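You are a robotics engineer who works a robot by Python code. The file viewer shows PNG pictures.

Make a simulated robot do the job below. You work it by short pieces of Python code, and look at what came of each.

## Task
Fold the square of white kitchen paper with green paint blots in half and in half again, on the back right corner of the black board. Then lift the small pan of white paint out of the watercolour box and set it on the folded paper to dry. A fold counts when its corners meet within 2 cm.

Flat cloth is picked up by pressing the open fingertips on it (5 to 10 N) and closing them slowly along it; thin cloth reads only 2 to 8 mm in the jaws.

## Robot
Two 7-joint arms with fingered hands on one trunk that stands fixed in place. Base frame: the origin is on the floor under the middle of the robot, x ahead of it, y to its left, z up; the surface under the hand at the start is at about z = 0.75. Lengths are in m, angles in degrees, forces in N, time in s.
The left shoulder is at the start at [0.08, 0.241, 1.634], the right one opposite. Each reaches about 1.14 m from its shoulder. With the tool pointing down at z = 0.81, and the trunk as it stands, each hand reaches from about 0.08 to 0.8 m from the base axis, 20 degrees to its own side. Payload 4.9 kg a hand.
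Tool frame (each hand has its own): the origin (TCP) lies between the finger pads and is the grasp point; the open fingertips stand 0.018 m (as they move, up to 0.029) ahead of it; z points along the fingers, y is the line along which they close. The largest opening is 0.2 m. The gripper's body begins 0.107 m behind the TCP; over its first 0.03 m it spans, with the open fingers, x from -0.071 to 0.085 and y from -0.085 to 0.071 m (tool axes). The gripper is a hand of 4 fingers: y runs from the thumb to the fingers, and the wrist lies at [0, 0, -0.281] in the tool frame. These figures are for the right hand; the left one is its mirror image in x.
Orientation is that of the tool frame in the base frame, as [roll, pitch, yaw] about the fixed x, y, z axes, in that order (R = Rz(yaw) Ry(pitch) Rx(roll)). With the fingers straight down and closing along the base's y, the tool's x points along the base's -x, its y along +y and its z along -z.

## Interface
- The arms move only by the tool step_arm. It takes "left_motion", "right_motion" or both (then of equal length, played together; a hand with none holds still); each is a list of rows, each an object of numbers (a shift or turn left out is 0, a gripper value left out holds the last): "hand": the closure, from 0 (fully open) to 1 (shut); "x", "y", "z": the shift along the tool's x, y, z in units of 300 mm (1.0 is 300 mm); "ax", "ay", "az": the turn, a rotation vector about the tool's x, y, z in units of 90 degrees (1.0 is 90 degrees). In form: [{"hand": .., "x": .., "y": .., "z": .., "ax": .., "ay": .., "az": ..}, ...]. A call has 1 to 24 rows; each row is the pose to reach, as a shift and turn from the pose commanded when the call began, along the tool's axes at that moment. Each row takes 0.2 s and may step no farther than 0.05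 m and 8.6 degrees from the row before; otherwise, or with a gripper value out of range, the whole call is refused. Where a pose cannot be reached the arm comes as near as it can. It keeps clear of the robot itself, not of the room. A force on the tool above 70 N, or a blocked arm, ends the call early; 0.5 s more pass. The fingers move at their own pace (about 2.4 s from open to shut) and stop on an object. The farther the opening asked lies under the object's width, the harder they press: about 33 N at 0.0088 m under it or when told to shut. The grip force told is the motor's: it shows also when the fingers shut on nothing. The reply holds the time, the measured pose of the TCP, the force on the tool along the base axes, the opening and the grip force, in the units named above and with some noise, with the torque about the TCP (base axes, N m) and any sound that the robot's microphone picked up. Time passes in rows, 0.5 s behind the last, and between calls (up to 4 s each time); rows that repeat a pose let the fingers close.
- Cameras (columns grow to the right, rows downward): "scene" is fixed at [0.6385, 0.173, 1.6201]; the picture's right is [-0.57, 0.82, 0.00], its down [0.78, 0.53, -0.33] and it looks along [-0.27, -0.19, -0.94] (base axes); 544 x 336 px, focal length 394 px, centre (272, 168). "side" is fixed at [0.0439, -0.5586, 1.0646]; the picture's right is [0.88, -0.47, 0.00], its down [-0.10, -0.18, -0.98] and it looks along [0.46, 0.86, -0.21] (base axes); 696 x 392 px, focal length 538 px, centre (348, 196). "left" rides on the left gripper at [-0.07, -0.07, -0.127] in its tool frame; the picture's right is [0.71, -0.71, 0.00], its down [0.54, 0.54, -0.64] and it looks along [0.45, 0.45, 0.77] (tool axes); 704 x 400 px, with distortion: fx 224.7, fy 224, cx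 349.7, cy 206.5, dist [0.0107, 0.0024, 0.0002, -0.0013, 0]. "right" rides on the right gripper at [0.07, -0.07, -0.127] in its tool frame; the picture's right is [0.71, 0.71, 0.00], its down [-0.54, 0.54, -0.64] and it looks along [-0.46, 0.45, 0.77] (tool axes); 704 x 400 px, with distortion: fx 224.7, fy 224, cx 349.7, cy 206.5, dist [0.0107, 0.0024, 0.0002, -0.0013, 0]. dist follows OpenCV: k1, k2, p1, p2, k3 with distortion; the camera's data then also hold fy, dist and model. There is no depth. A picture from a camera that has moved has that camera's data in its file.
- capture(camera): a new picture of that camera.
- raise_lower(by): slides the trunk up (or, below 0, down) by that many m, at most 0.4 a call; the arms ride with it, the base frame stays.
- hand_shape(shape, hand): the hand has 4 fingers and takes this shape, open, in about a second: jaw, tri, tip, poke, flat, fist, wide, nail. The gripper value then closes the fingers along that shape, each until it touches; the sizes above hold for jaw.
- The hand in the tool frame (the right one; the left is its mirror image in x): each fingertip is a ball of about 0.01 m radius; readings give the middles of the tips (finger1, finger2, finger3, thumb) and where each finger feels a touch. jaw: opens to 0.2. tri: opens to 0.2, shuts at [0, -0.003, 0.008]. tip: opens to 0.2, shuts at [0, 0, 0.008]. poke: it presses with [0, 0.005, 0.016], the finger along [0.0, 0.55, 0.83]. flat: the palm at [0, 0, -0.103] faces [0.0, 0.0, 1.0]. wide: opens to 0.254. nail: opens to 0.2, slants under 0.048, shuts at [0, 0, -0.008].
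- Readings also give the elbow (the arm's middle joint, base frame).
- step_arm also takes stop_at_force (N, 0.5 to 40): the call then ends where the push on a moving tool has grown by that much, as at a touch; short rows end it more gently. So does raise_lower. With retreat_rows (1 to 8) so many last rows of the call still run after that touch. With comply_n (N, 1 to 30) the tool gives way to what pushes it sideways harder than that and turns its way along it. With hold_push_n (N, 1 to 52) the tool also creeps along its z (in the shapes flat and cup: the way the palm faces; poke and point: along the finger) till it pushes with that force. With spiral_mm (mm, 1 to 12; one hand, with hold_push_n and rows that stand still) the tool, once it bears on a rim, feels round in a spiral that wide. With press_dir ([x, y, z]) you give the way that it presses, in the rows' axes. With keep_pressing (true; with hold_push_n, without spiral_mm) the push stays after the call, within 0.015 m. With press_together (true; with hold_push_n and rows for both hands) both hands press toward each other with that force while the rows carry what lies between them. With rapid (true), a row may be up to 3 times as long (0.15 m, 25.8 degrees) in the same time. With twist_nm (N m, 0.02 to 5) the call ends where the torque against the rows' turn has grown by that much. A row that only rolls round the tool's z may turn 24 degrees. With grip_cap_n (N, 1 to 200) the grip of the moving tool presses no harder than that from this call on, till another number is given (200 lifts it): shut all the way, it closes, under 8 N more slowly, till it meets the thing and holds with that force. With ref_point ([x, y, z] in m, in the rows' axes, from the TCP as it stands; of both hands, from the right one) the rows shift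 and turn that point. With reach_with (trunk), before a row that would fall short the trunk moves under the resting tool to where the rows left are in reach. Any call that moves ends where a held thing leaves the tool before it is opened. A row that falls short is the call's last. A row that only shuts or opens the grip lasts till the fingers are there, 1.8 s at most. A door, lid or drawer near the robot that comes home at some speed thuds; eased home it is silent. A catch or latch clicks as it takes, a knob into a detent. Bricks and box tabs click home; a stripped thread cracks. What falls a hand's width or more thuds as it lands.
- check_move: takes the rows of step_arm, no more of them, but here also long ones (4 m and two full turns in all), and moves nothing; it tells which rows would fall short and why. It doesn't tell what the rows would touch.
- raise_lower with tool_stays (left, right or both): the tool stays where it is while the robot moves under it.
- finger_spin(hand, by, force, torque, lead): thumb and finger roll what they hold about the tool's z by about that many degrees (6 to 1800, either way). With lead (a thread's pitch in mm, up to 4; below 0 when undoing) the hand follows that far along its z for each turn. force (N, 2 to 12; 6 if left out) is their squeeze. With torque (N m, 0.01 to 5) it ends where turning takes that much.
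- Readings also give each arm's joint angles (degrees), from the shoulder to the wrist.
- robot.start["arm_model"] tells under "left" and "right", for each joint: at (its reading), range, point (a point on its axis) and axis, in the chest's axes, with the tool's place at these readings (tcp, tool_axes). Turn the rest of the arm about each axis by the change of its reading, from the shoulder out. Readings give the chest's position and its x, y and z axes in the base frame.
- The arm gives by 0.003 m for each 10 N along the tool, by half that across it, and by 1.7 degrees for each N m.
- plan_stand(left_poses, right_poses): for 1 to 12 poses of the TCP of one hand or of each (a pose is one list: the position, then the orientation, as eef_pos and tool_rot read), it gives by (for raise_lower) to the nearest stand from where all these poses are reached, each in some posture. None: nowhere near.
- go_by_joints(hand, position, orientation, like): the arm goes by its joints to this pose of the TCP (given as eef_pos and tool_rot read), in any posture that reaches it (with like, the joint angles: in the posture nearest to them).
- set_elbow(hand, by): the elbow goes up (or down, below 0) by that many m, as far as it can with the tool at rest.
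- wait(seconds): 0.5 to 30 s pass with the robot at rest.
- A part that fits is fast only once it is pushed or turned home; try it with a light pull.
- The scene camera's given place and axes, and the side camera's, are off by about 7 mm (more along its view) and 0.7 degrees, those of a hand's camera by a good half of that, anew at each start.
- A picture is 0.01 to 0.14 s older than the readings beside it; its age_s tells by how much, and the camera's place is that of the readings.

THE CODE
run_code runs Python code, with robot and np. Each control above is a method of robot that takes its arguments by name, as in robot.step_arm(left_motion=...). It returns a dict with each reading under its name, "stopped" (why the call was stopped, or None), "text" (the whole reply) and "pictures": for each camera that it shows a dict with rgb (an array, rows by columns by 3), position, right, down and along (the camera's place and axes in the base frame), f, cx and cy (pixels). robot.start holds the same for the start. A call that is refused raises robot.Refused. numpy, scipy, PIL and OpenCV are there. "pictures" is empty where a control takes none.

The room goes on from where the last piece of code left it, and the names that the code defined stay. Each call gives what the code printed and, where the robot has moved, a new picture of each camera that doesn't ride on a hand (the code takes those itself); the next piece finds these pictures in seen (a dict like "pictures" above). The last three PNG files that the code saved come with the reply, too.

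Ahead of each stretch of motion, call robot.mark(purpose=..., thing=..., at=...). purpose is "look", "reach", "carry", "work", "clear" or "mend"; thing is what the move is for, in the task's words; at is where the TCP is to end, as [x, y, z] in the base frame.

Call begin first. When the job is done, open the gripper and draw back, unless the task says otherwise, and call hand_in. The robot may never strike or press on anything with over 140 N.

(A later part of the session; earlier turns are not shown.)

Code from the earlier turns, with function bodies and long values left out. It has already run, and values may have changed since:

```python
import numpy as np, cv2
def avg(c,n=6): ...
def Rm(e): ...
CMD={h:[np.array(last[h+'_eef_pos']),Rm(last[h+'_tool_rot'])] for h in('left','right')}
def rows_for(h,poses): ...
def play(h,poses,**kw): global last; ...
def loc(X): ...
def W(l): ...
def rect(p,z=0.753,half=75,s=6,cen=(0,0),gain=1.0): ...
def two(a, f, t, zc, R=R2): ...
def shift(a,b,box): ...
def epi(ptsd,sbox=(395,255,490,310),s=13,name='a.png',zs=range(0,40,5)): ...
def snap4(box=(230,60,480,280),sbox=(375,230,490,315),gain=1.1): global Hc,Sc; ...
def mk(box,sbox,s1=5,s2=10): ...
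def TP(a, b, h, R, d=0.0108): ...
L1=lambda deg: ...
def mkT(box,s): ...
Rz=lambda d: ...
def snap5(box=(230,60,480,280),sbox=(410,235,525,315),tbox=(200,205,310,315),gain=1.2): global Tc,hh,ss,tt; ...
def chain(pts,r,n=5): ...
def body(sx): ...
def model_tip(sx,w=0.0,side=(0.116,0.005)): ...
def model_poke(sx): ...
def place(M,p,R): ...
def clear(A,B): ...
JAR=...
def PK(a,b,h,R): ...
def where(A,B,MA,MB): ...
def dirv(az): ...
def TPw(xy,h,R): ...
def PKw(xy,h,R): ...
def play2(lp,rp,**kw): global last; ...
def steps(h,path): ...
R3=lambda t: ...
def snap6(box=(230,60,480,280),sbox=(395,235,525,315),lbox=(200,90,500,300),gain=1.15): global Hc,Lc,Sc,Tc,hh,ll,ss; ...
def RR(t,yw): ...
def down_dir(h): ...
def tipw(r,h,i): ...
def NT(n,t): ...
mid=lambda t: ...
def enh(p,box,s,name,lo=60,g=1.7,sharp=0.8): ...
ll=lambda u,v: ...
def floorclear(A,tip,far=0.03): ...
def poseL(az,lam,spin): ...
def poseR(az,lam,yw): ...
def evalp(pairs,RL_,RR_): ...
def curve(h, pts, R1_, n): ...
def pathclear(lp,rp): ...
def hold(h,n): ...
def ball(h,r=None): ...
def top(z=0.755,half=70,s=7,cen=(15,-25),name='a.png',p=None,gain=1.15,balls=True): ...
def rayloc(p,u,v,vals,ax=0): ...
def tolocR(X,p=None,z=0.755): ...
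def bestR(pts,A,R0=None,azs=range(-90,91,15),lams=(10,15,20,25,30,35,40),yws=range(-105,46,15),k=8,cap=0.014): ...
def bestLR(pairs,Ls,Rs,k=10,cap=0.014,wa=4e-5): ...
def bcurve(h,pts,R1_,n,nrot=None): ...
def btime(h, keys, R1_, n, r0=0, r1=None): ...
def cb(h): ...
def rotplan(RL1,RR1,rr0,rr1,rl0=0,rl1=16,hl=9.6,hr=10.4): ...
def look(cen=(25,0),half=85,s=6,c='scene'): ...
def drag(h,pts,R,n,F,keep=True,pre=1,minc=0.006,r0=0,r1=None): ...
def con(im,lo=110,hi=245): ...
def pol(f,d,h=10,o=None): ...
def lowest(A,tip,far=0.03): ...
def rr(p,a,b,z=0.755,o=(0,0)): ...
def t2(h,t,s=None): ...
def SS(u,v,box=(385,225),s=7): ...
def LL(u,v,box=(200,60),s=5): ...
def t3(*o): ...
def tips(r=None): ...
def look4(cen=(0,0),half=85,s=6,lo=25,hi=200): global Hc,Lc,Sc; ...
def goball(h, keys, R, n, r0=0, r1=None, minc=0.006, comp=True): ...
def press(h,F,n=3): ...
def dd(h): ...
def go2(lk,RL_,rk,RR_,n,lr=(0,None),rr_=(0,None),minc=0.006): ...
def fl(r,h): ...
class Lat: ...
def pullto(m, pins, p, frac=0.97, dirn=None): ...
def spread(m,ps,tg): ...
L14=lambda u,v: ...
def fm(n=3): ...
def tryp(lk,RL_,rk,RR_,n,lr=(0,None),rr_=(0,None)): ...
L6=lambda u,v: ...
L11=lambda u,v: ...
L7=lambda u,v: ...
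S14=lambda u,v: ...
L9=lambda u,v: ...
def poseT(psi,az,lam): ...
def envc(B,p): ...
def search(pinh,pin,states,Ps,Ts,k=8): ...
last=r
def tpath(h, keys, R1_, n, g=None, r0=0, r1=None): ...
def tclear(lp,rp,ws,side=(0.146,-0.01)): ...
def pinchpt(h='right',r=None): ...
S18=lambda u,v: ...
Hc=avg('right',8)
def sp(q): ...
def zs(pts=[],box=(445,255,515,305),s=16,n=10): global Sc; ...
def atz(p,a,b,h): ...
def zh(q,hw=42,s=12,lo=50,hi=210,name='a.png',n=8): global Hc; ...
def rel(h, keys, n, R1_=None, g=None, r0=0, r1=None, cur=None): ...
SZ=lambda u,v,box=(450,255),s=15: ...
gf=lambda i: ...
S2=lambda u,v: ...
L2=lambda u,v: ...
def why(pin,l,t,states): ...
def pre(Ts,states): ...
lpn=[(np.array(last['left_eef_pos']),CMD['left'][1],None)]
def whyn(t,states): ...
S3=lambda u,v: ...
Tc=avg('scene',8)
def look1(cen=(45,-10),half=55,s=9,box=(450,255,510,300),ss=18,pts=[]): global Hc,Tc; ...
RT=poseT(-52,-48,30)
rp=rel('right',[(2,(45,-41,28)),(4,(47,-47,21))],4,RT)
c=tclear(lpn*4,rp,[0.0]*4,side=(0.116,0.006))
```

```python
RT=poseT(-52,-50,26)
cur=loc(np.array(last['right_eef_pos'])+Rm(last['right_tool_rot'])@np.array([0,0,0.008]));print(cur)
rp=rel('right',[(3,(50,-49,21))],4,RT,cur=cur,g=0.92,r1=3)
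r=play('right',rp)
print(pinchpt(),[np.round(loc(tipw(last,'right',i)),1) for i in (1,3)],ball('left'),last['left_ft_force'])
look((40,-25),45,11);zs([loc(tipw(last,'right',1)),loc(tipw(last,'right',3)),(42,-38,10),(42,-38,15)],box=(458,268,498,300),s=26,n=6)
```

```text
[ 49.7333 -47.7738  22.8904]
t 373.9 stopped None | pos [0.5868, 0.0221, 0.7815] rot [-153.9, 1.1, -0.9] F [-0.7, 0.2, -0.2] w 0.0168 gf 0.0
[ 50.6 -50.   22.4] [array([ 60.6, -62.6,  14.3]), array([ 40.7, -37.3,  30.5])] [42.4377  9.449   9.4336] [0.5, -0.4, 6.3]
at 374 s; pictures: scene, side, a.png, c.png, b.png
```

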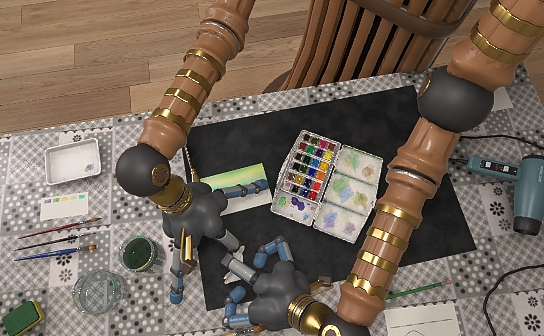

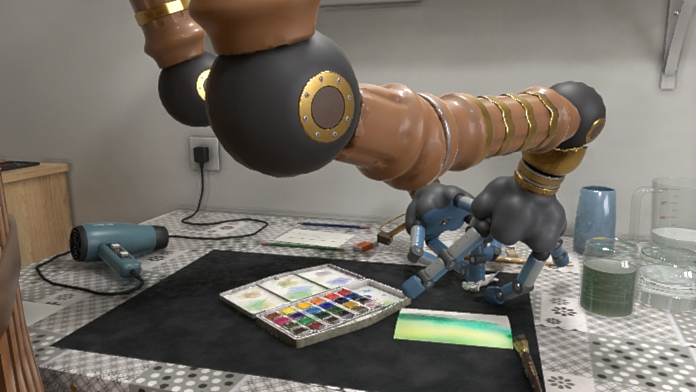

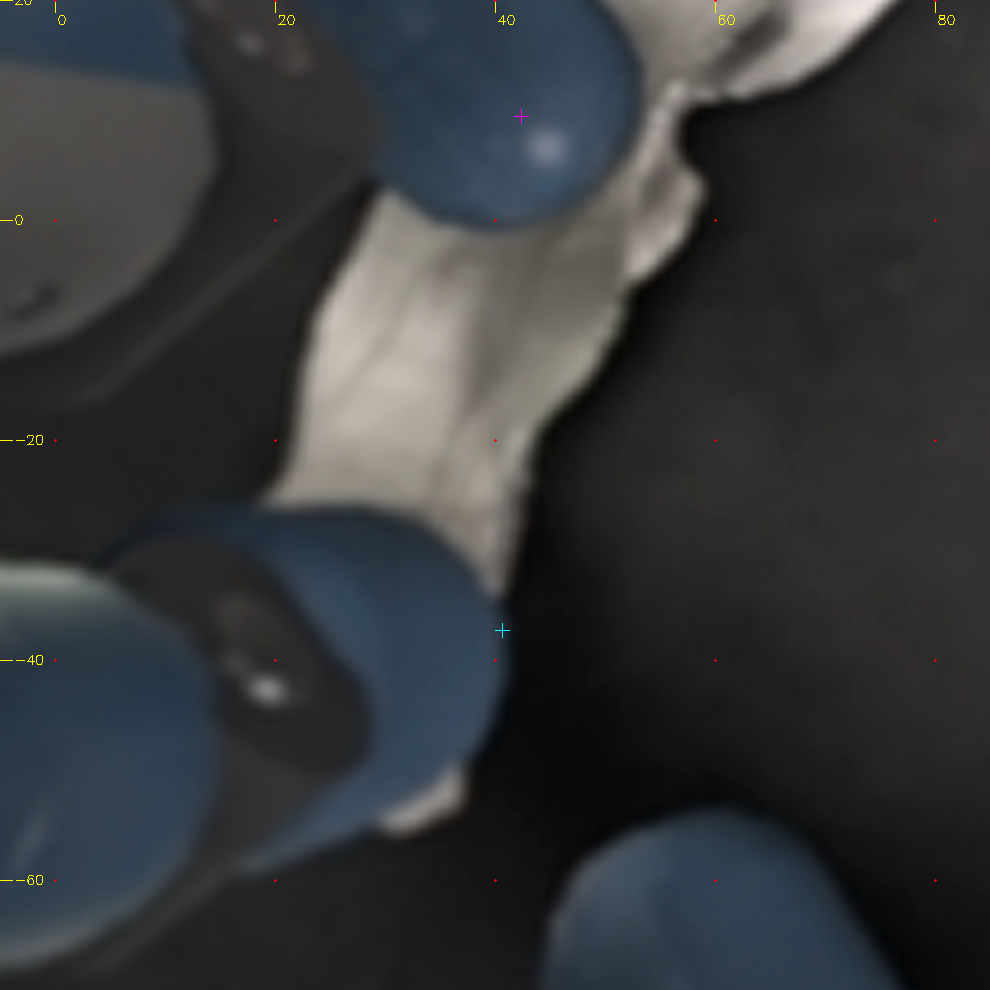

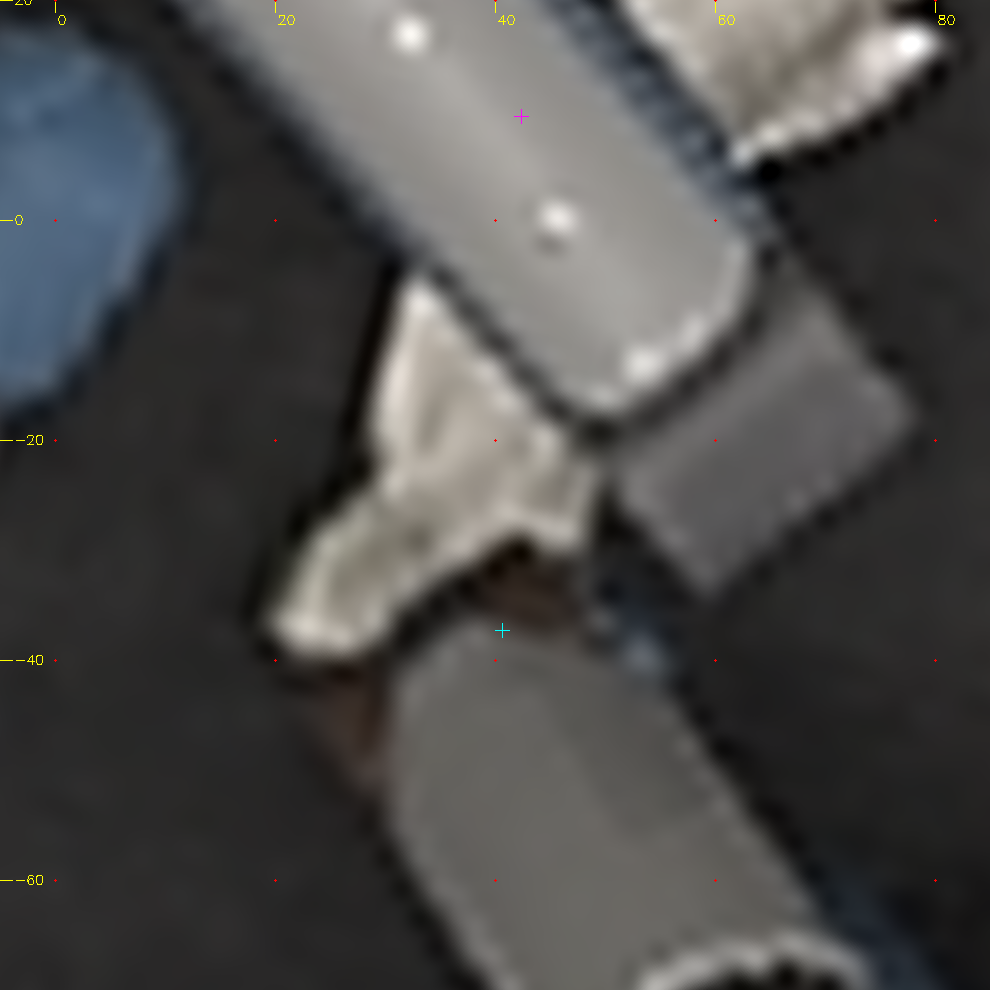

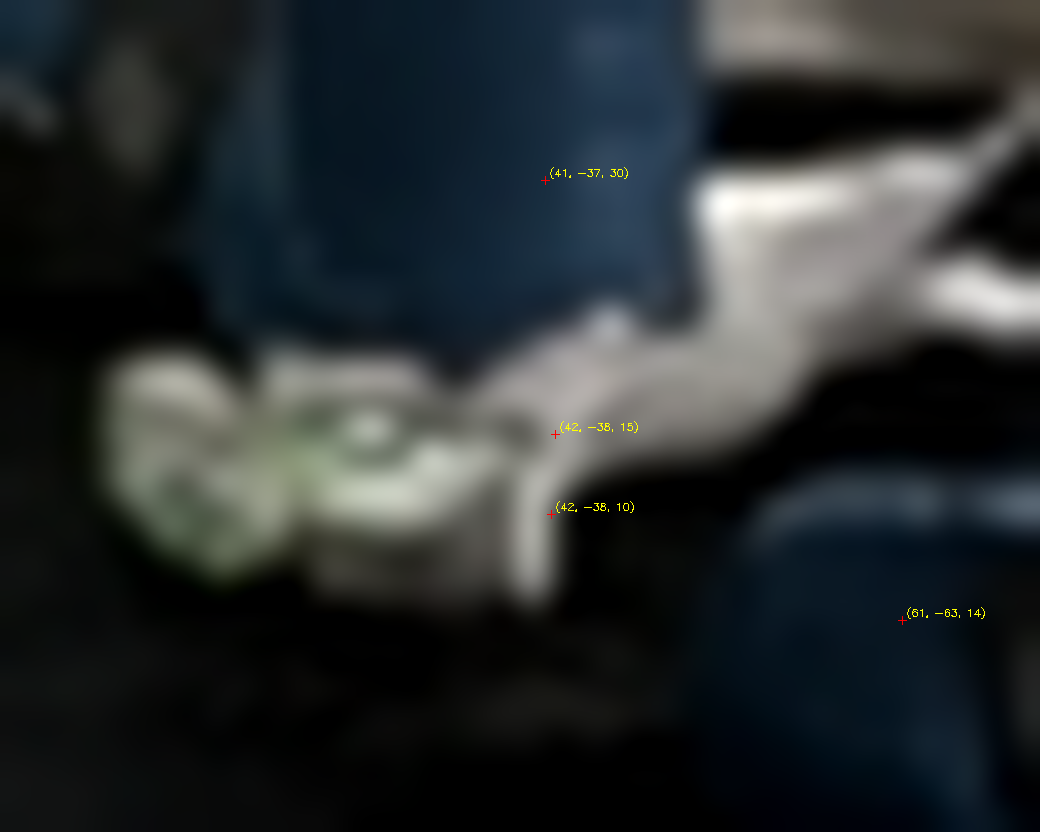

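```python
S4=lambda u,v:SZ(u,v,(458,268),26)
print('D',t3(rr(Hc,37,-52),S4(615,320)),t3(rr(Hc,31,-56),S4(520,370)))
RT=poseT(-44,-41,26)
robot.mark(purpose='reach',thing='kitchen paper',at=[float(x) for x in TP(35.5,-32,17.5,RT)])
rp=rel('right',[(1,(48,-47,21.5)),(4,(39,-35.5,20))],4,RT,g=0.90,r1=3)
c=tclear(lpn*4,rp,[0.02]*4);print(c,steps('right',rp))
r=play('right',rp)
print(pinchpt(),[np.round(loc(tipw(last,'right',i)),1) for i in (1,3,2)],ball('left'),last['left_ft_force'])
look((40,-25),45,11);zs([loc(tipw(last,'right',1)),loc(tipw(last,'right',3)),(42,-38,10),(42,-38,15)],box=(458,268,498,300),s=26,n=6)
```

```text
D (array([ 45.5, -45.7,  24.4]), [0.0001, 0.0001]) (array([ 39.8, -49.8,  22.6]), [0.0002, 0.0002])
(array([0.012, 0.011, 0.01 , 0.009]), array([0.002, 0.002, 0.002, 0.002])) (np.float64(0.005), np.float64(3.1))
t 375.2 stopped None | pos [0.5861, 0.0413, 0.7776] rot [-154.1, 1.7, 7.1] F [0.8, -0.1, 0.3] w 0.0202 gf 0.0
[ 37.1 -35.7  18.3] [array([ 50.1, -48.2,   9.2]), array([ 24.2, -23.1,  27.4]), array([ -56.8, -147.2,   42.3])] [42.297   9.463   9.4336] [1.5, 0.3, 5.3]
at 375 s; pictures: scene, side, a.png, c.png, b.png
```

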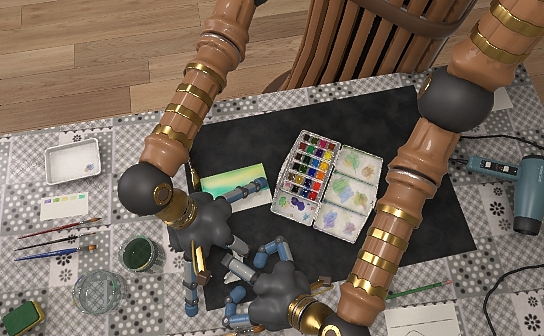

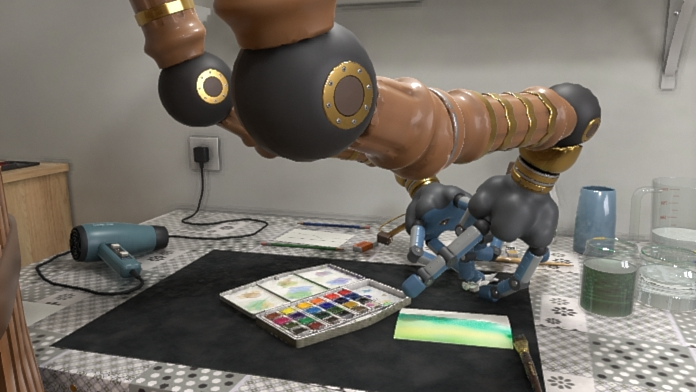

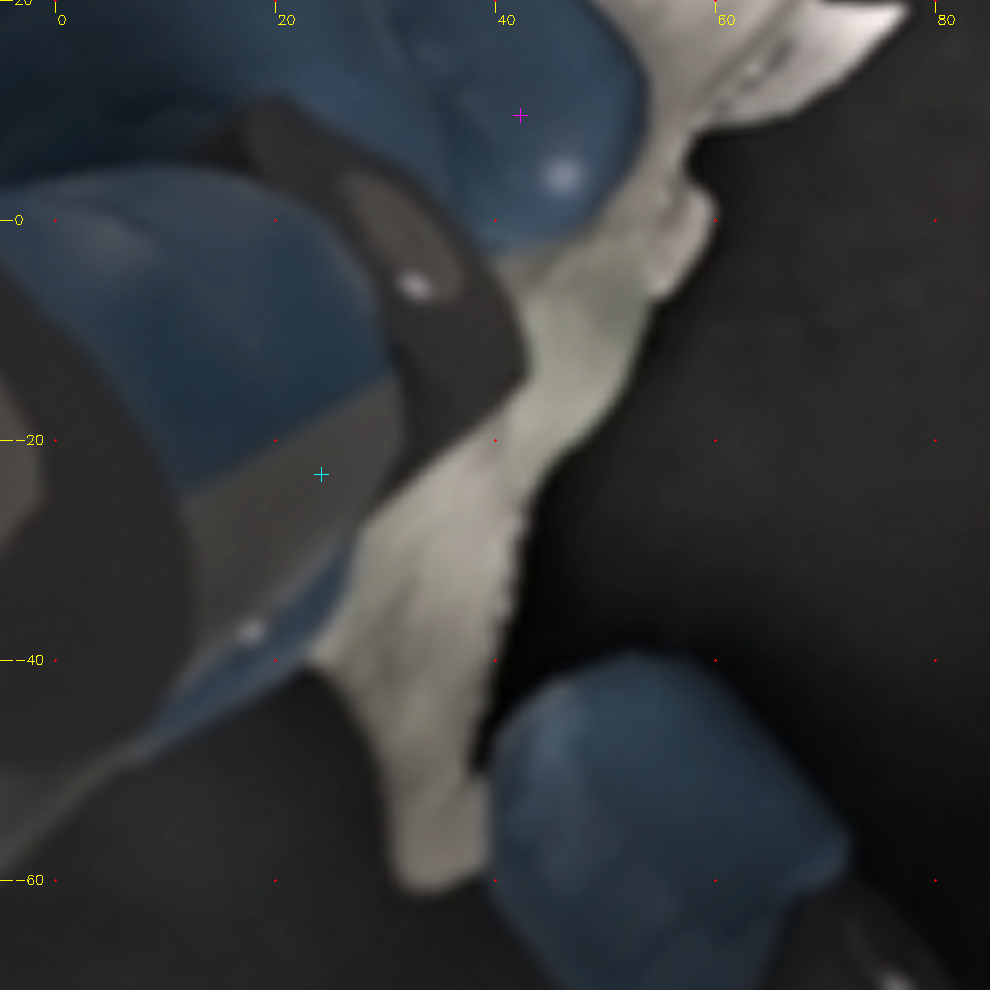

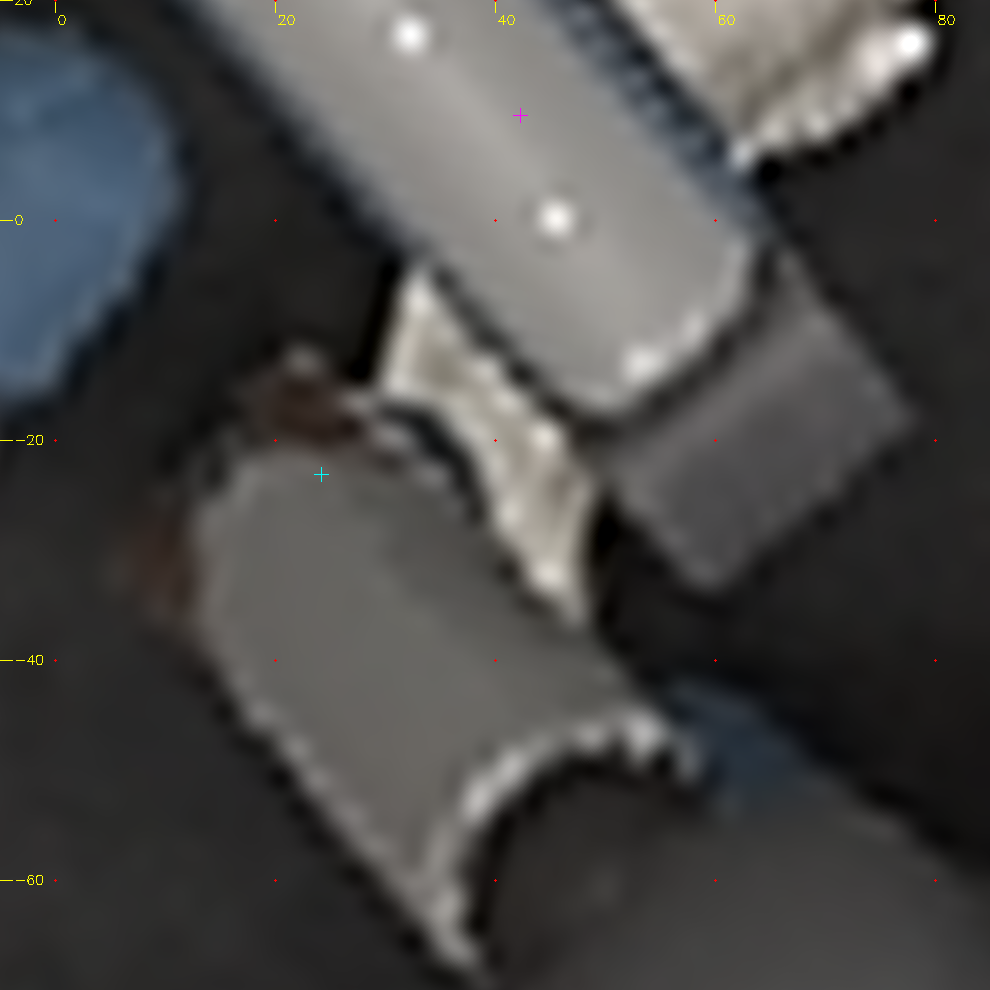

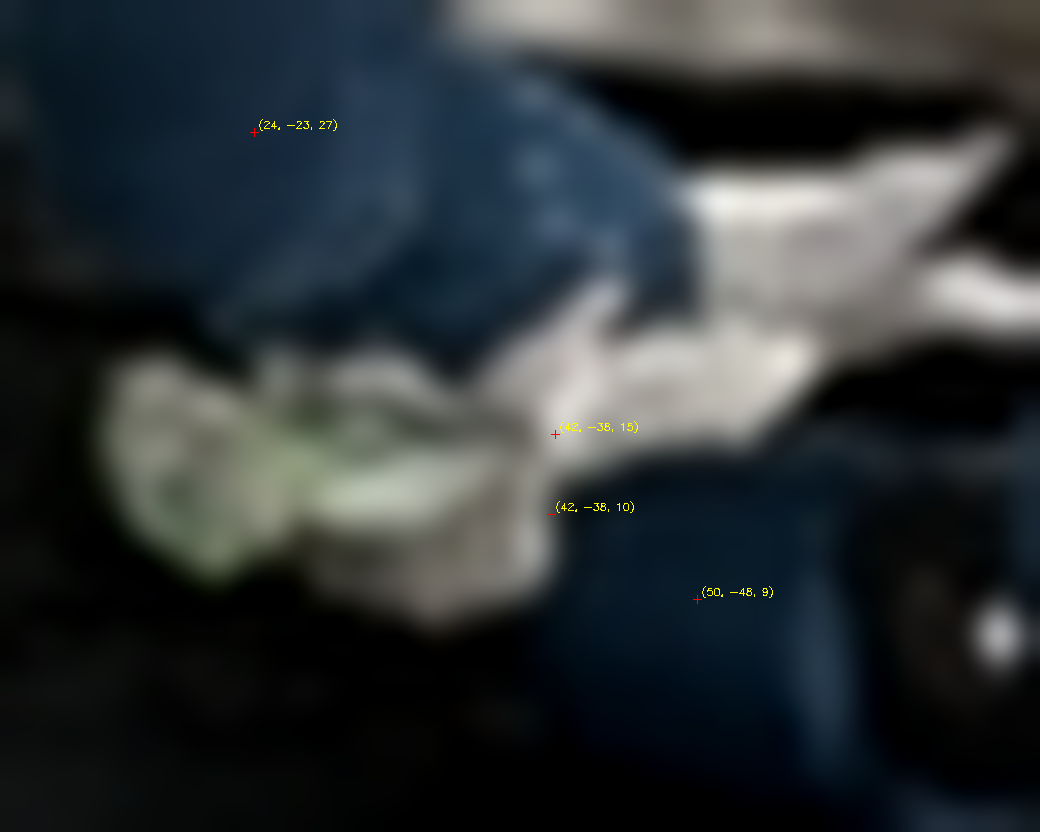

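```python
robot.mark(purpose='work',thing='kitchen paper',at=[float(x) for x in TP(78,20,30,RT)])
rp=rel('right',[(3,(35,-32.5,17))],7,g=1.0)
r=play('right',rp,grip_cap_n=9)
print(pinchpt(),[np.round(loc(tipw(last,'right',i)),1) for i in (1,3,2)],ball('left'),last['left_ft_force'],last['right_fingertips'])
look1(cen=(40,-25),half=45,s=11,box=(458,268,498,300),ss=26,pts=[pinchpt()])
```

```text
t 377.1 stopped None | pos [0.5876, 0.0458, 0.7764] rot [-154.1, 1.7, 7.1] F [-0.7, -0.6, 0.8] w 0.0 gf 9.5
[ 33.4 -29.2  14.5] [array([ 39.4, -35.1,  10.6]), array([ 27.4, -23.3,  18.4]), array([ -51.6, -129.2,   29.8])] [41.1026 10.2513  8.958 ] [-1.4, -0.2, 6.8] [[0.1308, 0.0003, -0.0023], [0.0003, 0.0078, 0.0116], [-0.1311, 0.0001, -0.0017], [0.0003, -0.0108, 0.0119]]
at 383 s; pictures: scene, side, a.png, c.png, b.png
```

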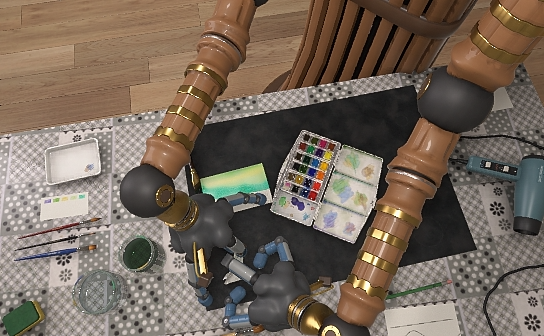

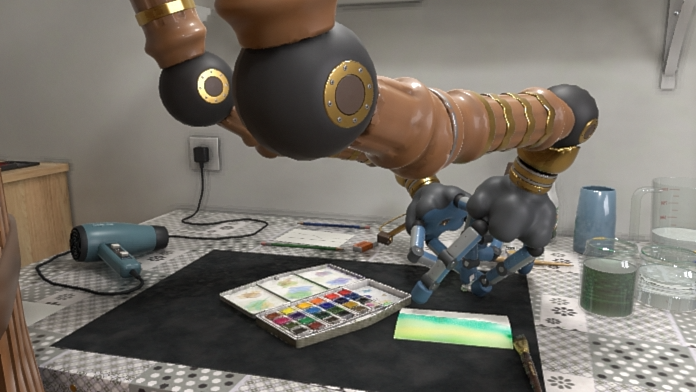

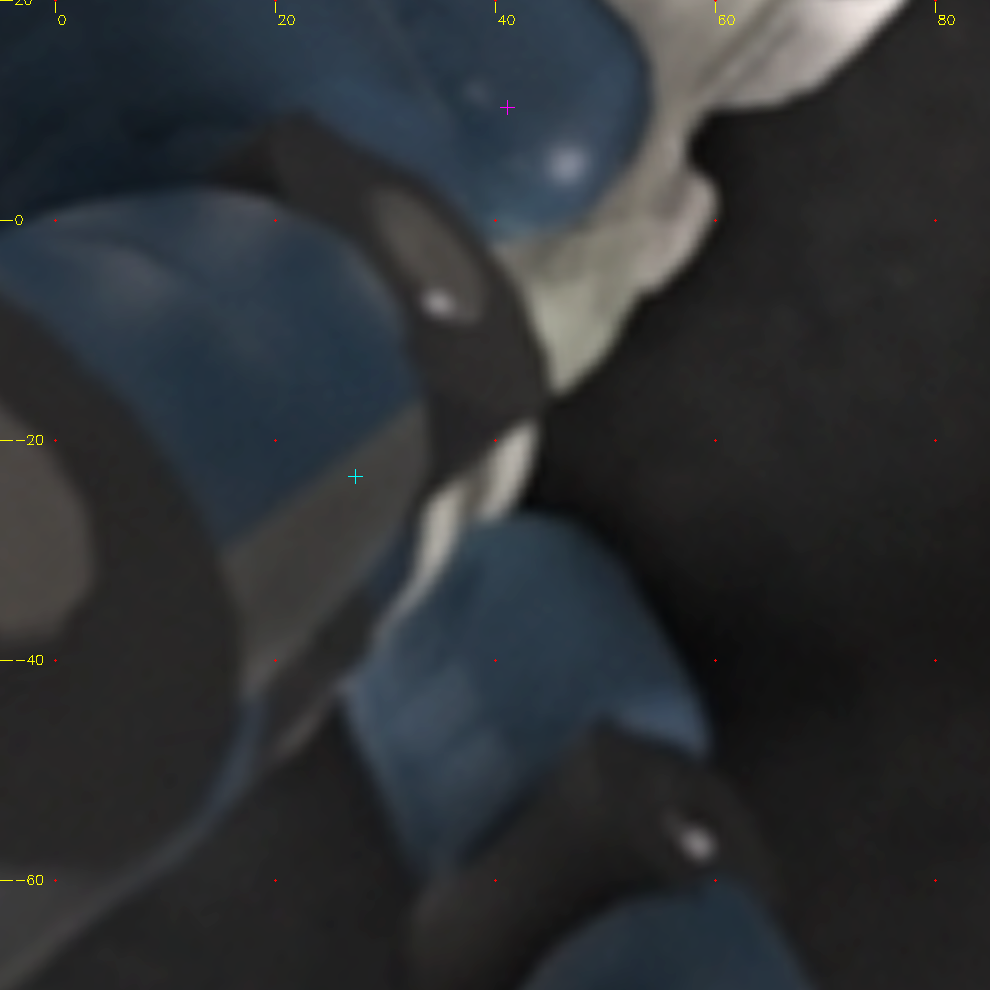

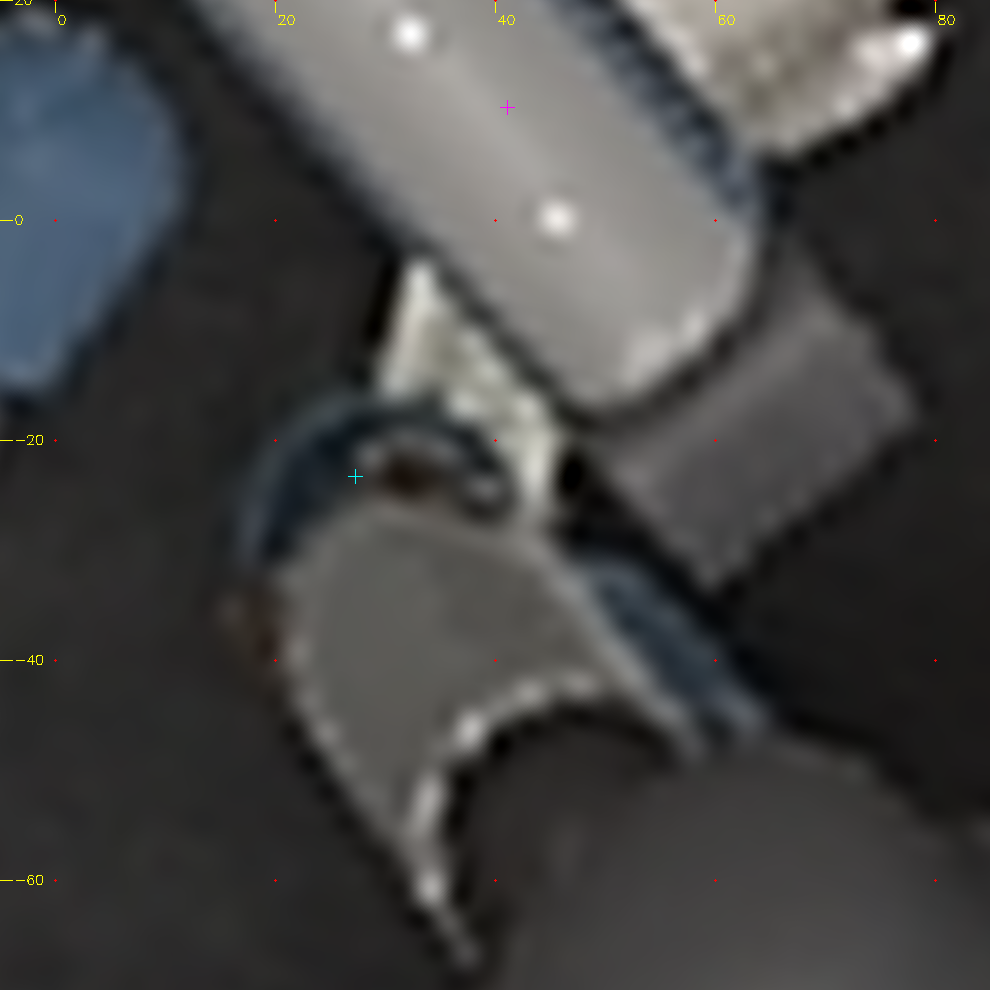

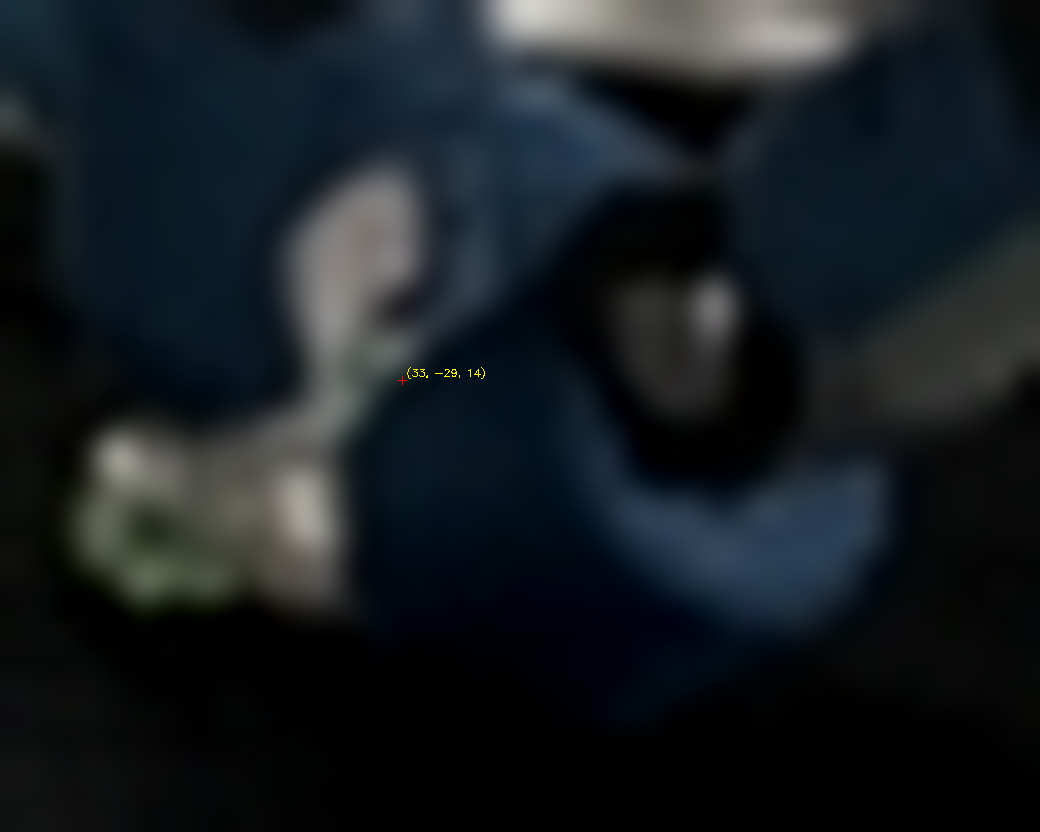

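```python
lpn=[(np.array(last['left_eef_pos']),CMD['left'][1],None)]
for t in [(-50,-46,44),(-40,-38,44),(-30,-30,44),(-20,-22,44),(-10,-12,44),(0,-2,44),(10,8,44),(-30,-30,36),(-20,-20,36),(-10,-10,36),(0,0,36)]:
    R=poseT(*t);o=[]
    for q,w,sd in [((72,-8,36),0,(0.116,0.006)),((74,20,26),0.0,(0.116,0.006)),((74,20,26),0.016,(0.146,-0.01))]:
        c=tclear(lpn,[(W(q)-R@np.array([0,0,0.011]),R,None)],[w],sd);o.append((float(c[0][0]),float(c[1][0])))
    ck=robot.check_move(right_motion=rows_for('right',[(W((74,20,26))-R@np.array([0,0,0.011]),R,None)]))['text'].split('\n')[0][:60]
    print(t,o,ck)
```

```text
(-50, -46, 44) [(0.003, 0.003), (0.011, -0.008), (0.01, -0.008)] every row is in reach
(-40, -38, 44) [(0.002, -0.011), (0.01, -0.023), (0.008, -0.023)] every row is in reach
(-30, -30, 44) [(0.002, -0.02), (0.009, -0.027), (0.006, -0.027)] every row is in reach
(-20, -22, 44) [(0.002, -0.019), (0.008, -0.019), (0.004, -0.019)] every row is in reach
(-10, -12, 44) [(-0.0, -0.018), (0.008, -0.004), (0.003, -0.004)] right hand would fall short: row 1 (row 1: the arm is stretc
(0, -2, 44) [(-0.013, -0.006), (-0.0, 0.003), (0.002, 0.003)] right hand would fall short: row 1 (row 1: the arm is stretc
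(10, 8, 44) [(-0.014, 0.003), (-0.008, 0.003), (0.002, 0.003)] right hand would fall short: row 1 (row 1: the arm is stretc
(-30, -30, 36) [(-0.002, -0.003), (0.006, -0.008), (0.004, -0.008)] every row is in reach
(-20, -20, 36) [(-0.002, -0.005), (0.005, -0.002), (0.002, -0.002)] every row is in reach
(-10, -10, 36) [(-0.002, -0.002), (0.004, 0.003), (-0.0, 0.003)] every row is in reach
(0, 0, 36) [(-0.015, 0.003), (-0.003, 0.003), (-0.001, 0.003)] right hand would fall short: row 1 (row 1: the arm is stretc
at 392 s; pictures: scene, side
```

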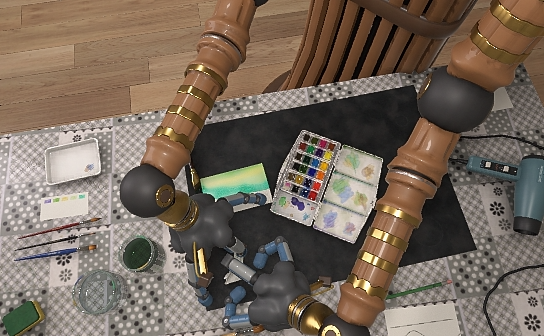

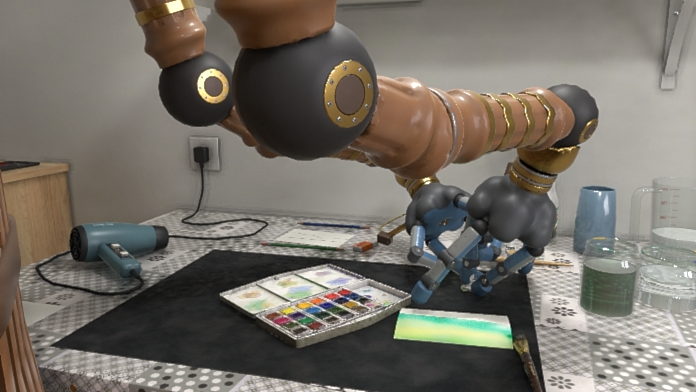

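```python
RT=poseT(-60,-55,43)
rp=rel('right',[(1,(35.5,-30,19)),(2,(41,-31,25)),(4,(56,-29,32)),(7,(74,-13,35)),(9,(78,7,34)),(11,(73,25,27))],11,RT,r0=0.5,r1=4.5)
c=tclear(lpn*11,rp,[0.0]*11,side=(0.116,0.006));print(c,steps('right',rp))
print([np.round(loc(p+R@np.array([-.116,0,.006]))).tolist() for p,R,_ in rp[:5]])
print([round(clear(place(model_tip(1,0),p,R),JAR),3) for p,R,_ in rp])
```

```text
(array([0.008, 0.008, 0.008, 0.01 , 0.008, 0.007, 0.009, 0.009, 0.01 ,
       0.012, 0.011]), array([0.003, 0.003, 0.003, 0.003, 0.003, 0.003, 0.003, 0.003, 0.003,
       0.003, 0.003])) (np.float64(0.011), np.float64(6.6))
[[-43.0, -115.0, 27.0], [-43.0, -110.0, 33.0], [-41.0, -104.0, 38.0], [-38.0, -96.0, 42.0], [-34.0, -89.0, 45.0]]
[0.051, 0.044, 0.03, 0.016, 0.011, 0.008, 0.006, 0.008, 0.013, 0.011, 0.01]
at 392 s; pictures: none, as the robot has not moved
```

```python
RT=poseT(-61,-57,39)
rp=rel('right',[(1,(35.5,-30,19)),(2,(41,-31,25)),(4,(56,-29,32)),(7,(74,-13,35)),(9,(78,7,34)),(11,(73,25,27))],11,RT,r0=0.5,r1=4.5)
c=tclear(lpn*11,rp,[0.0]*11,side=(0.116,0.006));print(c,steps('right',rp))
jc=[round(clear(place(model_tip(1,0),p,R),JAR),3) for p,R,_ in rp];print(jc)
assert c[0].min()>0.001 and min(jc)>0.01
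r=play('right',rp[:7])
print(pinchpt(),ball('left'),last['left_ft_force'])
look1(cen=(50,-5),half=50,s=10,box=(450,250,525,300),ss=15,pts=[pinchpt()])
```

```text
(array([0.008, 0.007, 0.007, 0.008, 0.006, 0.005, 0.007, 0.008, 0.009,
       0.01 , 0.008]), array([0.003, 0.003, 0.003, 0.003, 0.003, 0.003, 0.003, 0.003, 0.003,
       0.003, 0.003])) (np.float64(0.011), np.float64(6.1))
[0.052, 0.047, 0.033, 0.021, 0.016, 0.014, 0.012, 0.014, 0.021, 0.018, 0.018]
t 393.7 stopped None | pos [0.6279, 0.0292, 0.7962] rot [-141.0, 2.8, -9.2] F [0.3, 0.5, -0.7] w 0.0 gf 8.8
[ 75.7 -13.8  36.5] [41.6757  9.8781  8.8348] [0.7, -0.9, 5.9]
at 394 s; pictures: scene, side, a.png, c.png, b.png
```

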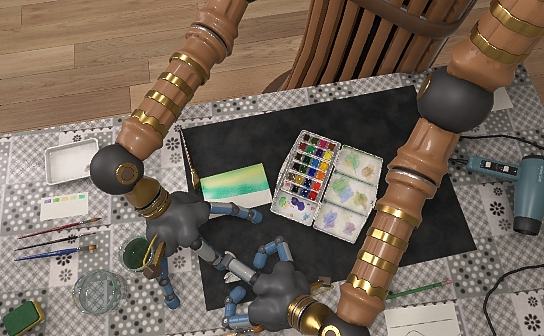

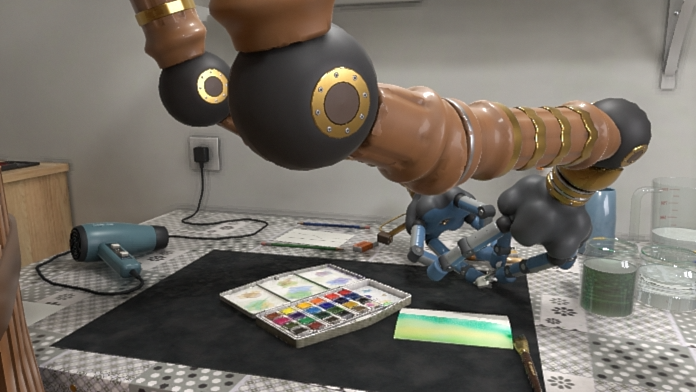

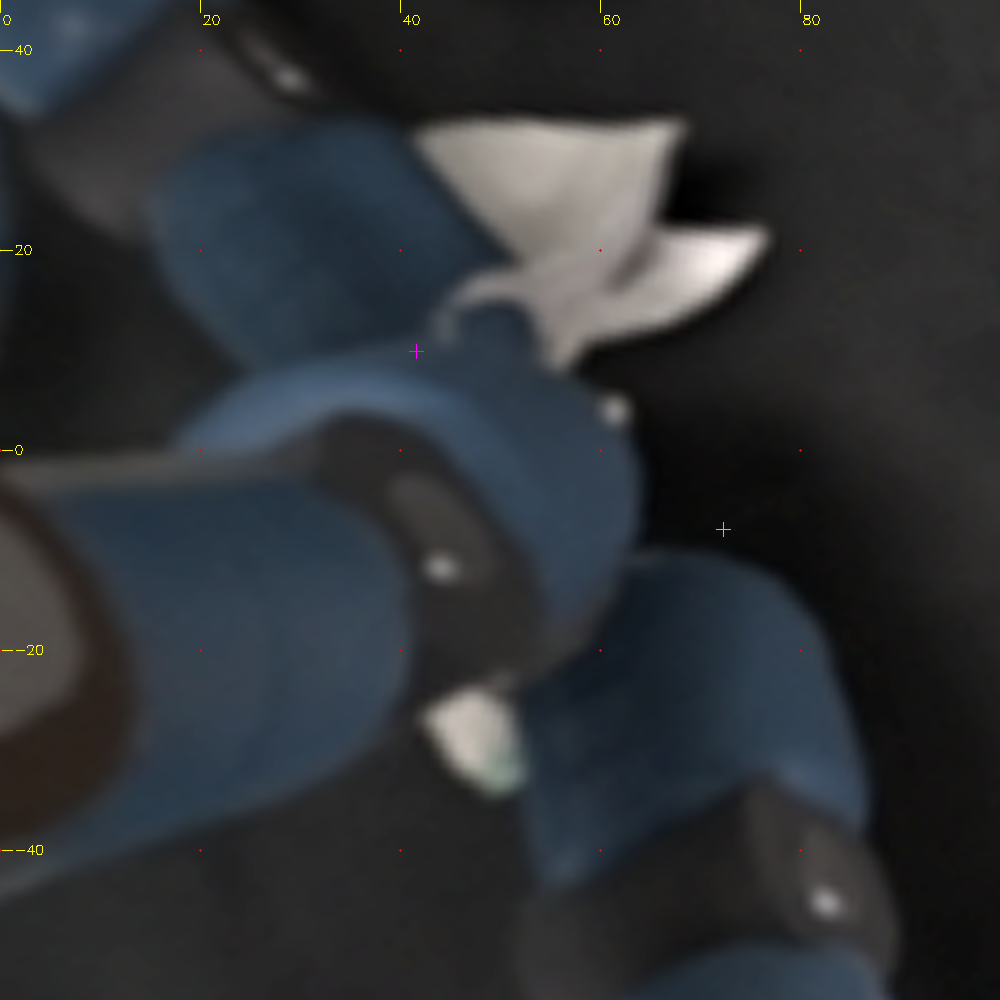

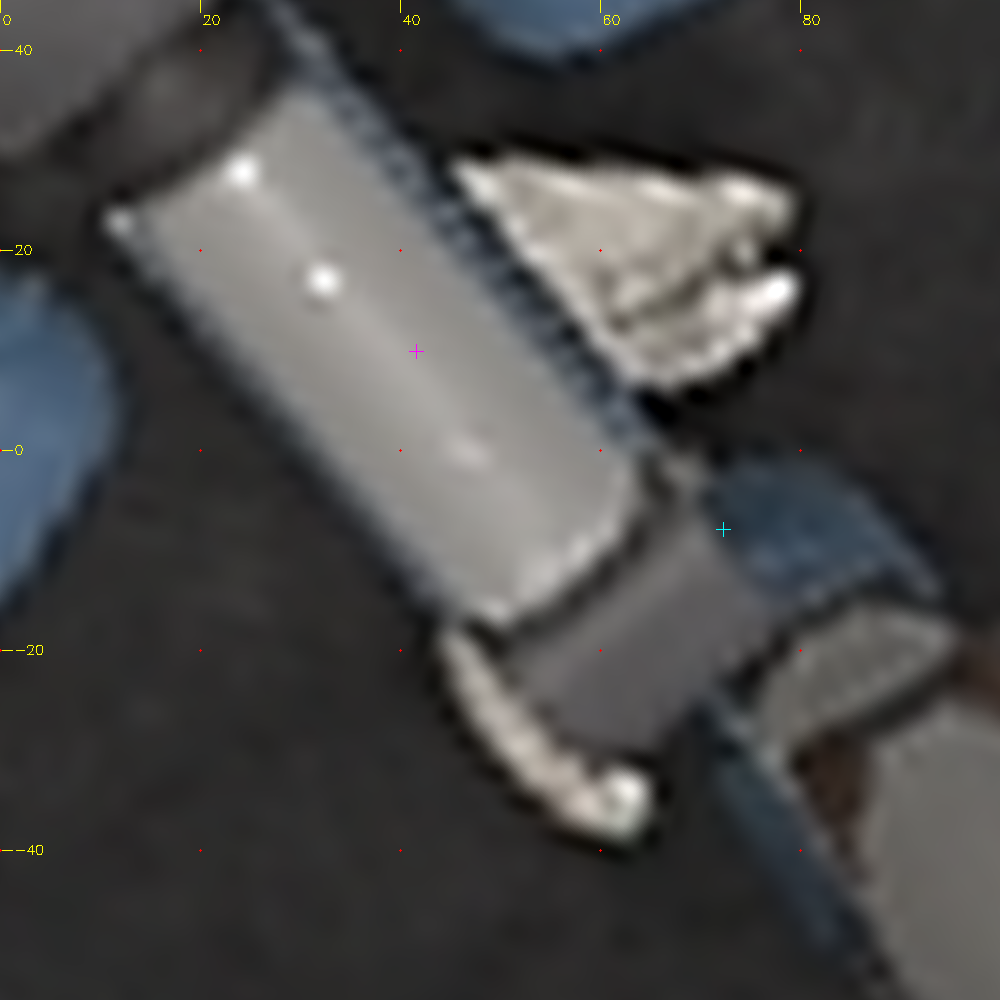

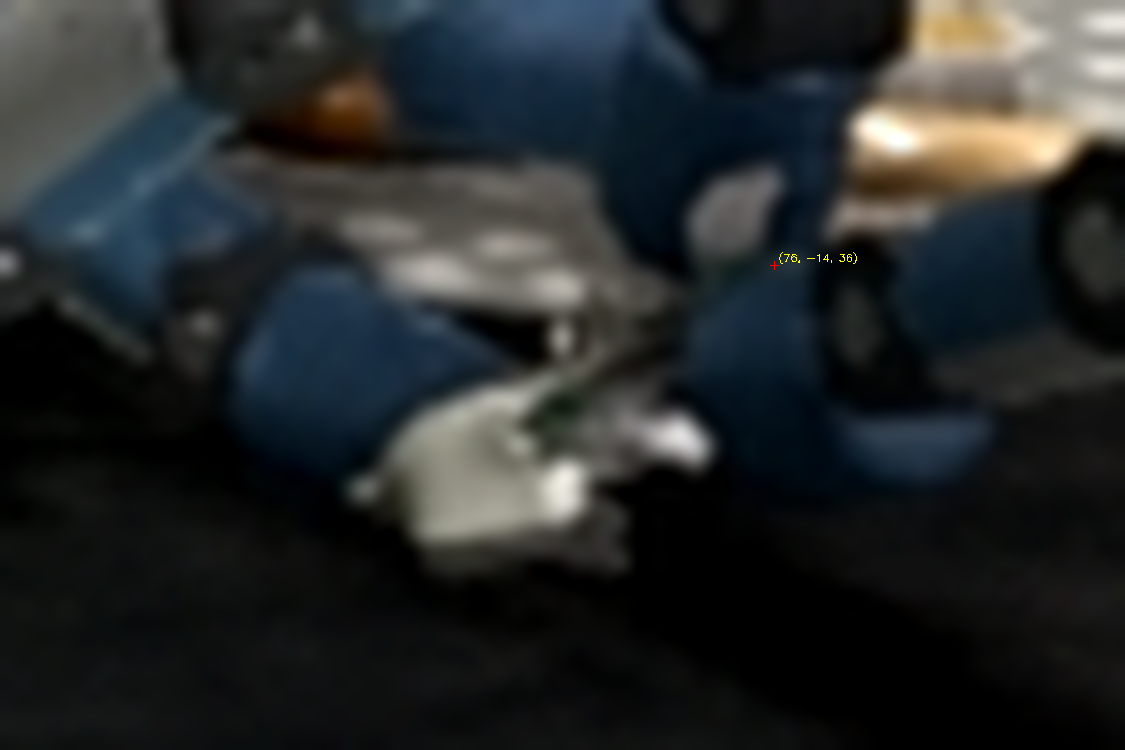

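```python
rp=rel('right',[(2,(78,6,35)),(4,(72,22,28))],4)
c=tclear(lpn*4,rp,[0.0]*4,side=(0.116,0.006));print(c)
r=play('right',rp)
print(pinchpt(),ball('left'),last['left_ft_force'])
look1(cen=(55,0),half=50,s=10,box=(450,250,525,300),ss=15,pts=[pinchpt()])
```

```text
(array([0.006, 0.007, 0.008, 0.009]), array([0.003, 0.003, 0.003, 0.003]))
t 395.6 stopped None | pos [0.6466, 0.0605, 0.7875] rot [-141.0, 2.8, -9.2] F [-1.3, -1.5, -0.7] w 0.0 gf 9.3
[70.5 22.1 26.9] [44.0827  9.3452  9.7766] [0.5, 0.4, 6.3]
at 397 s; pictures: scene, side, a.png, c.png, b.png
```

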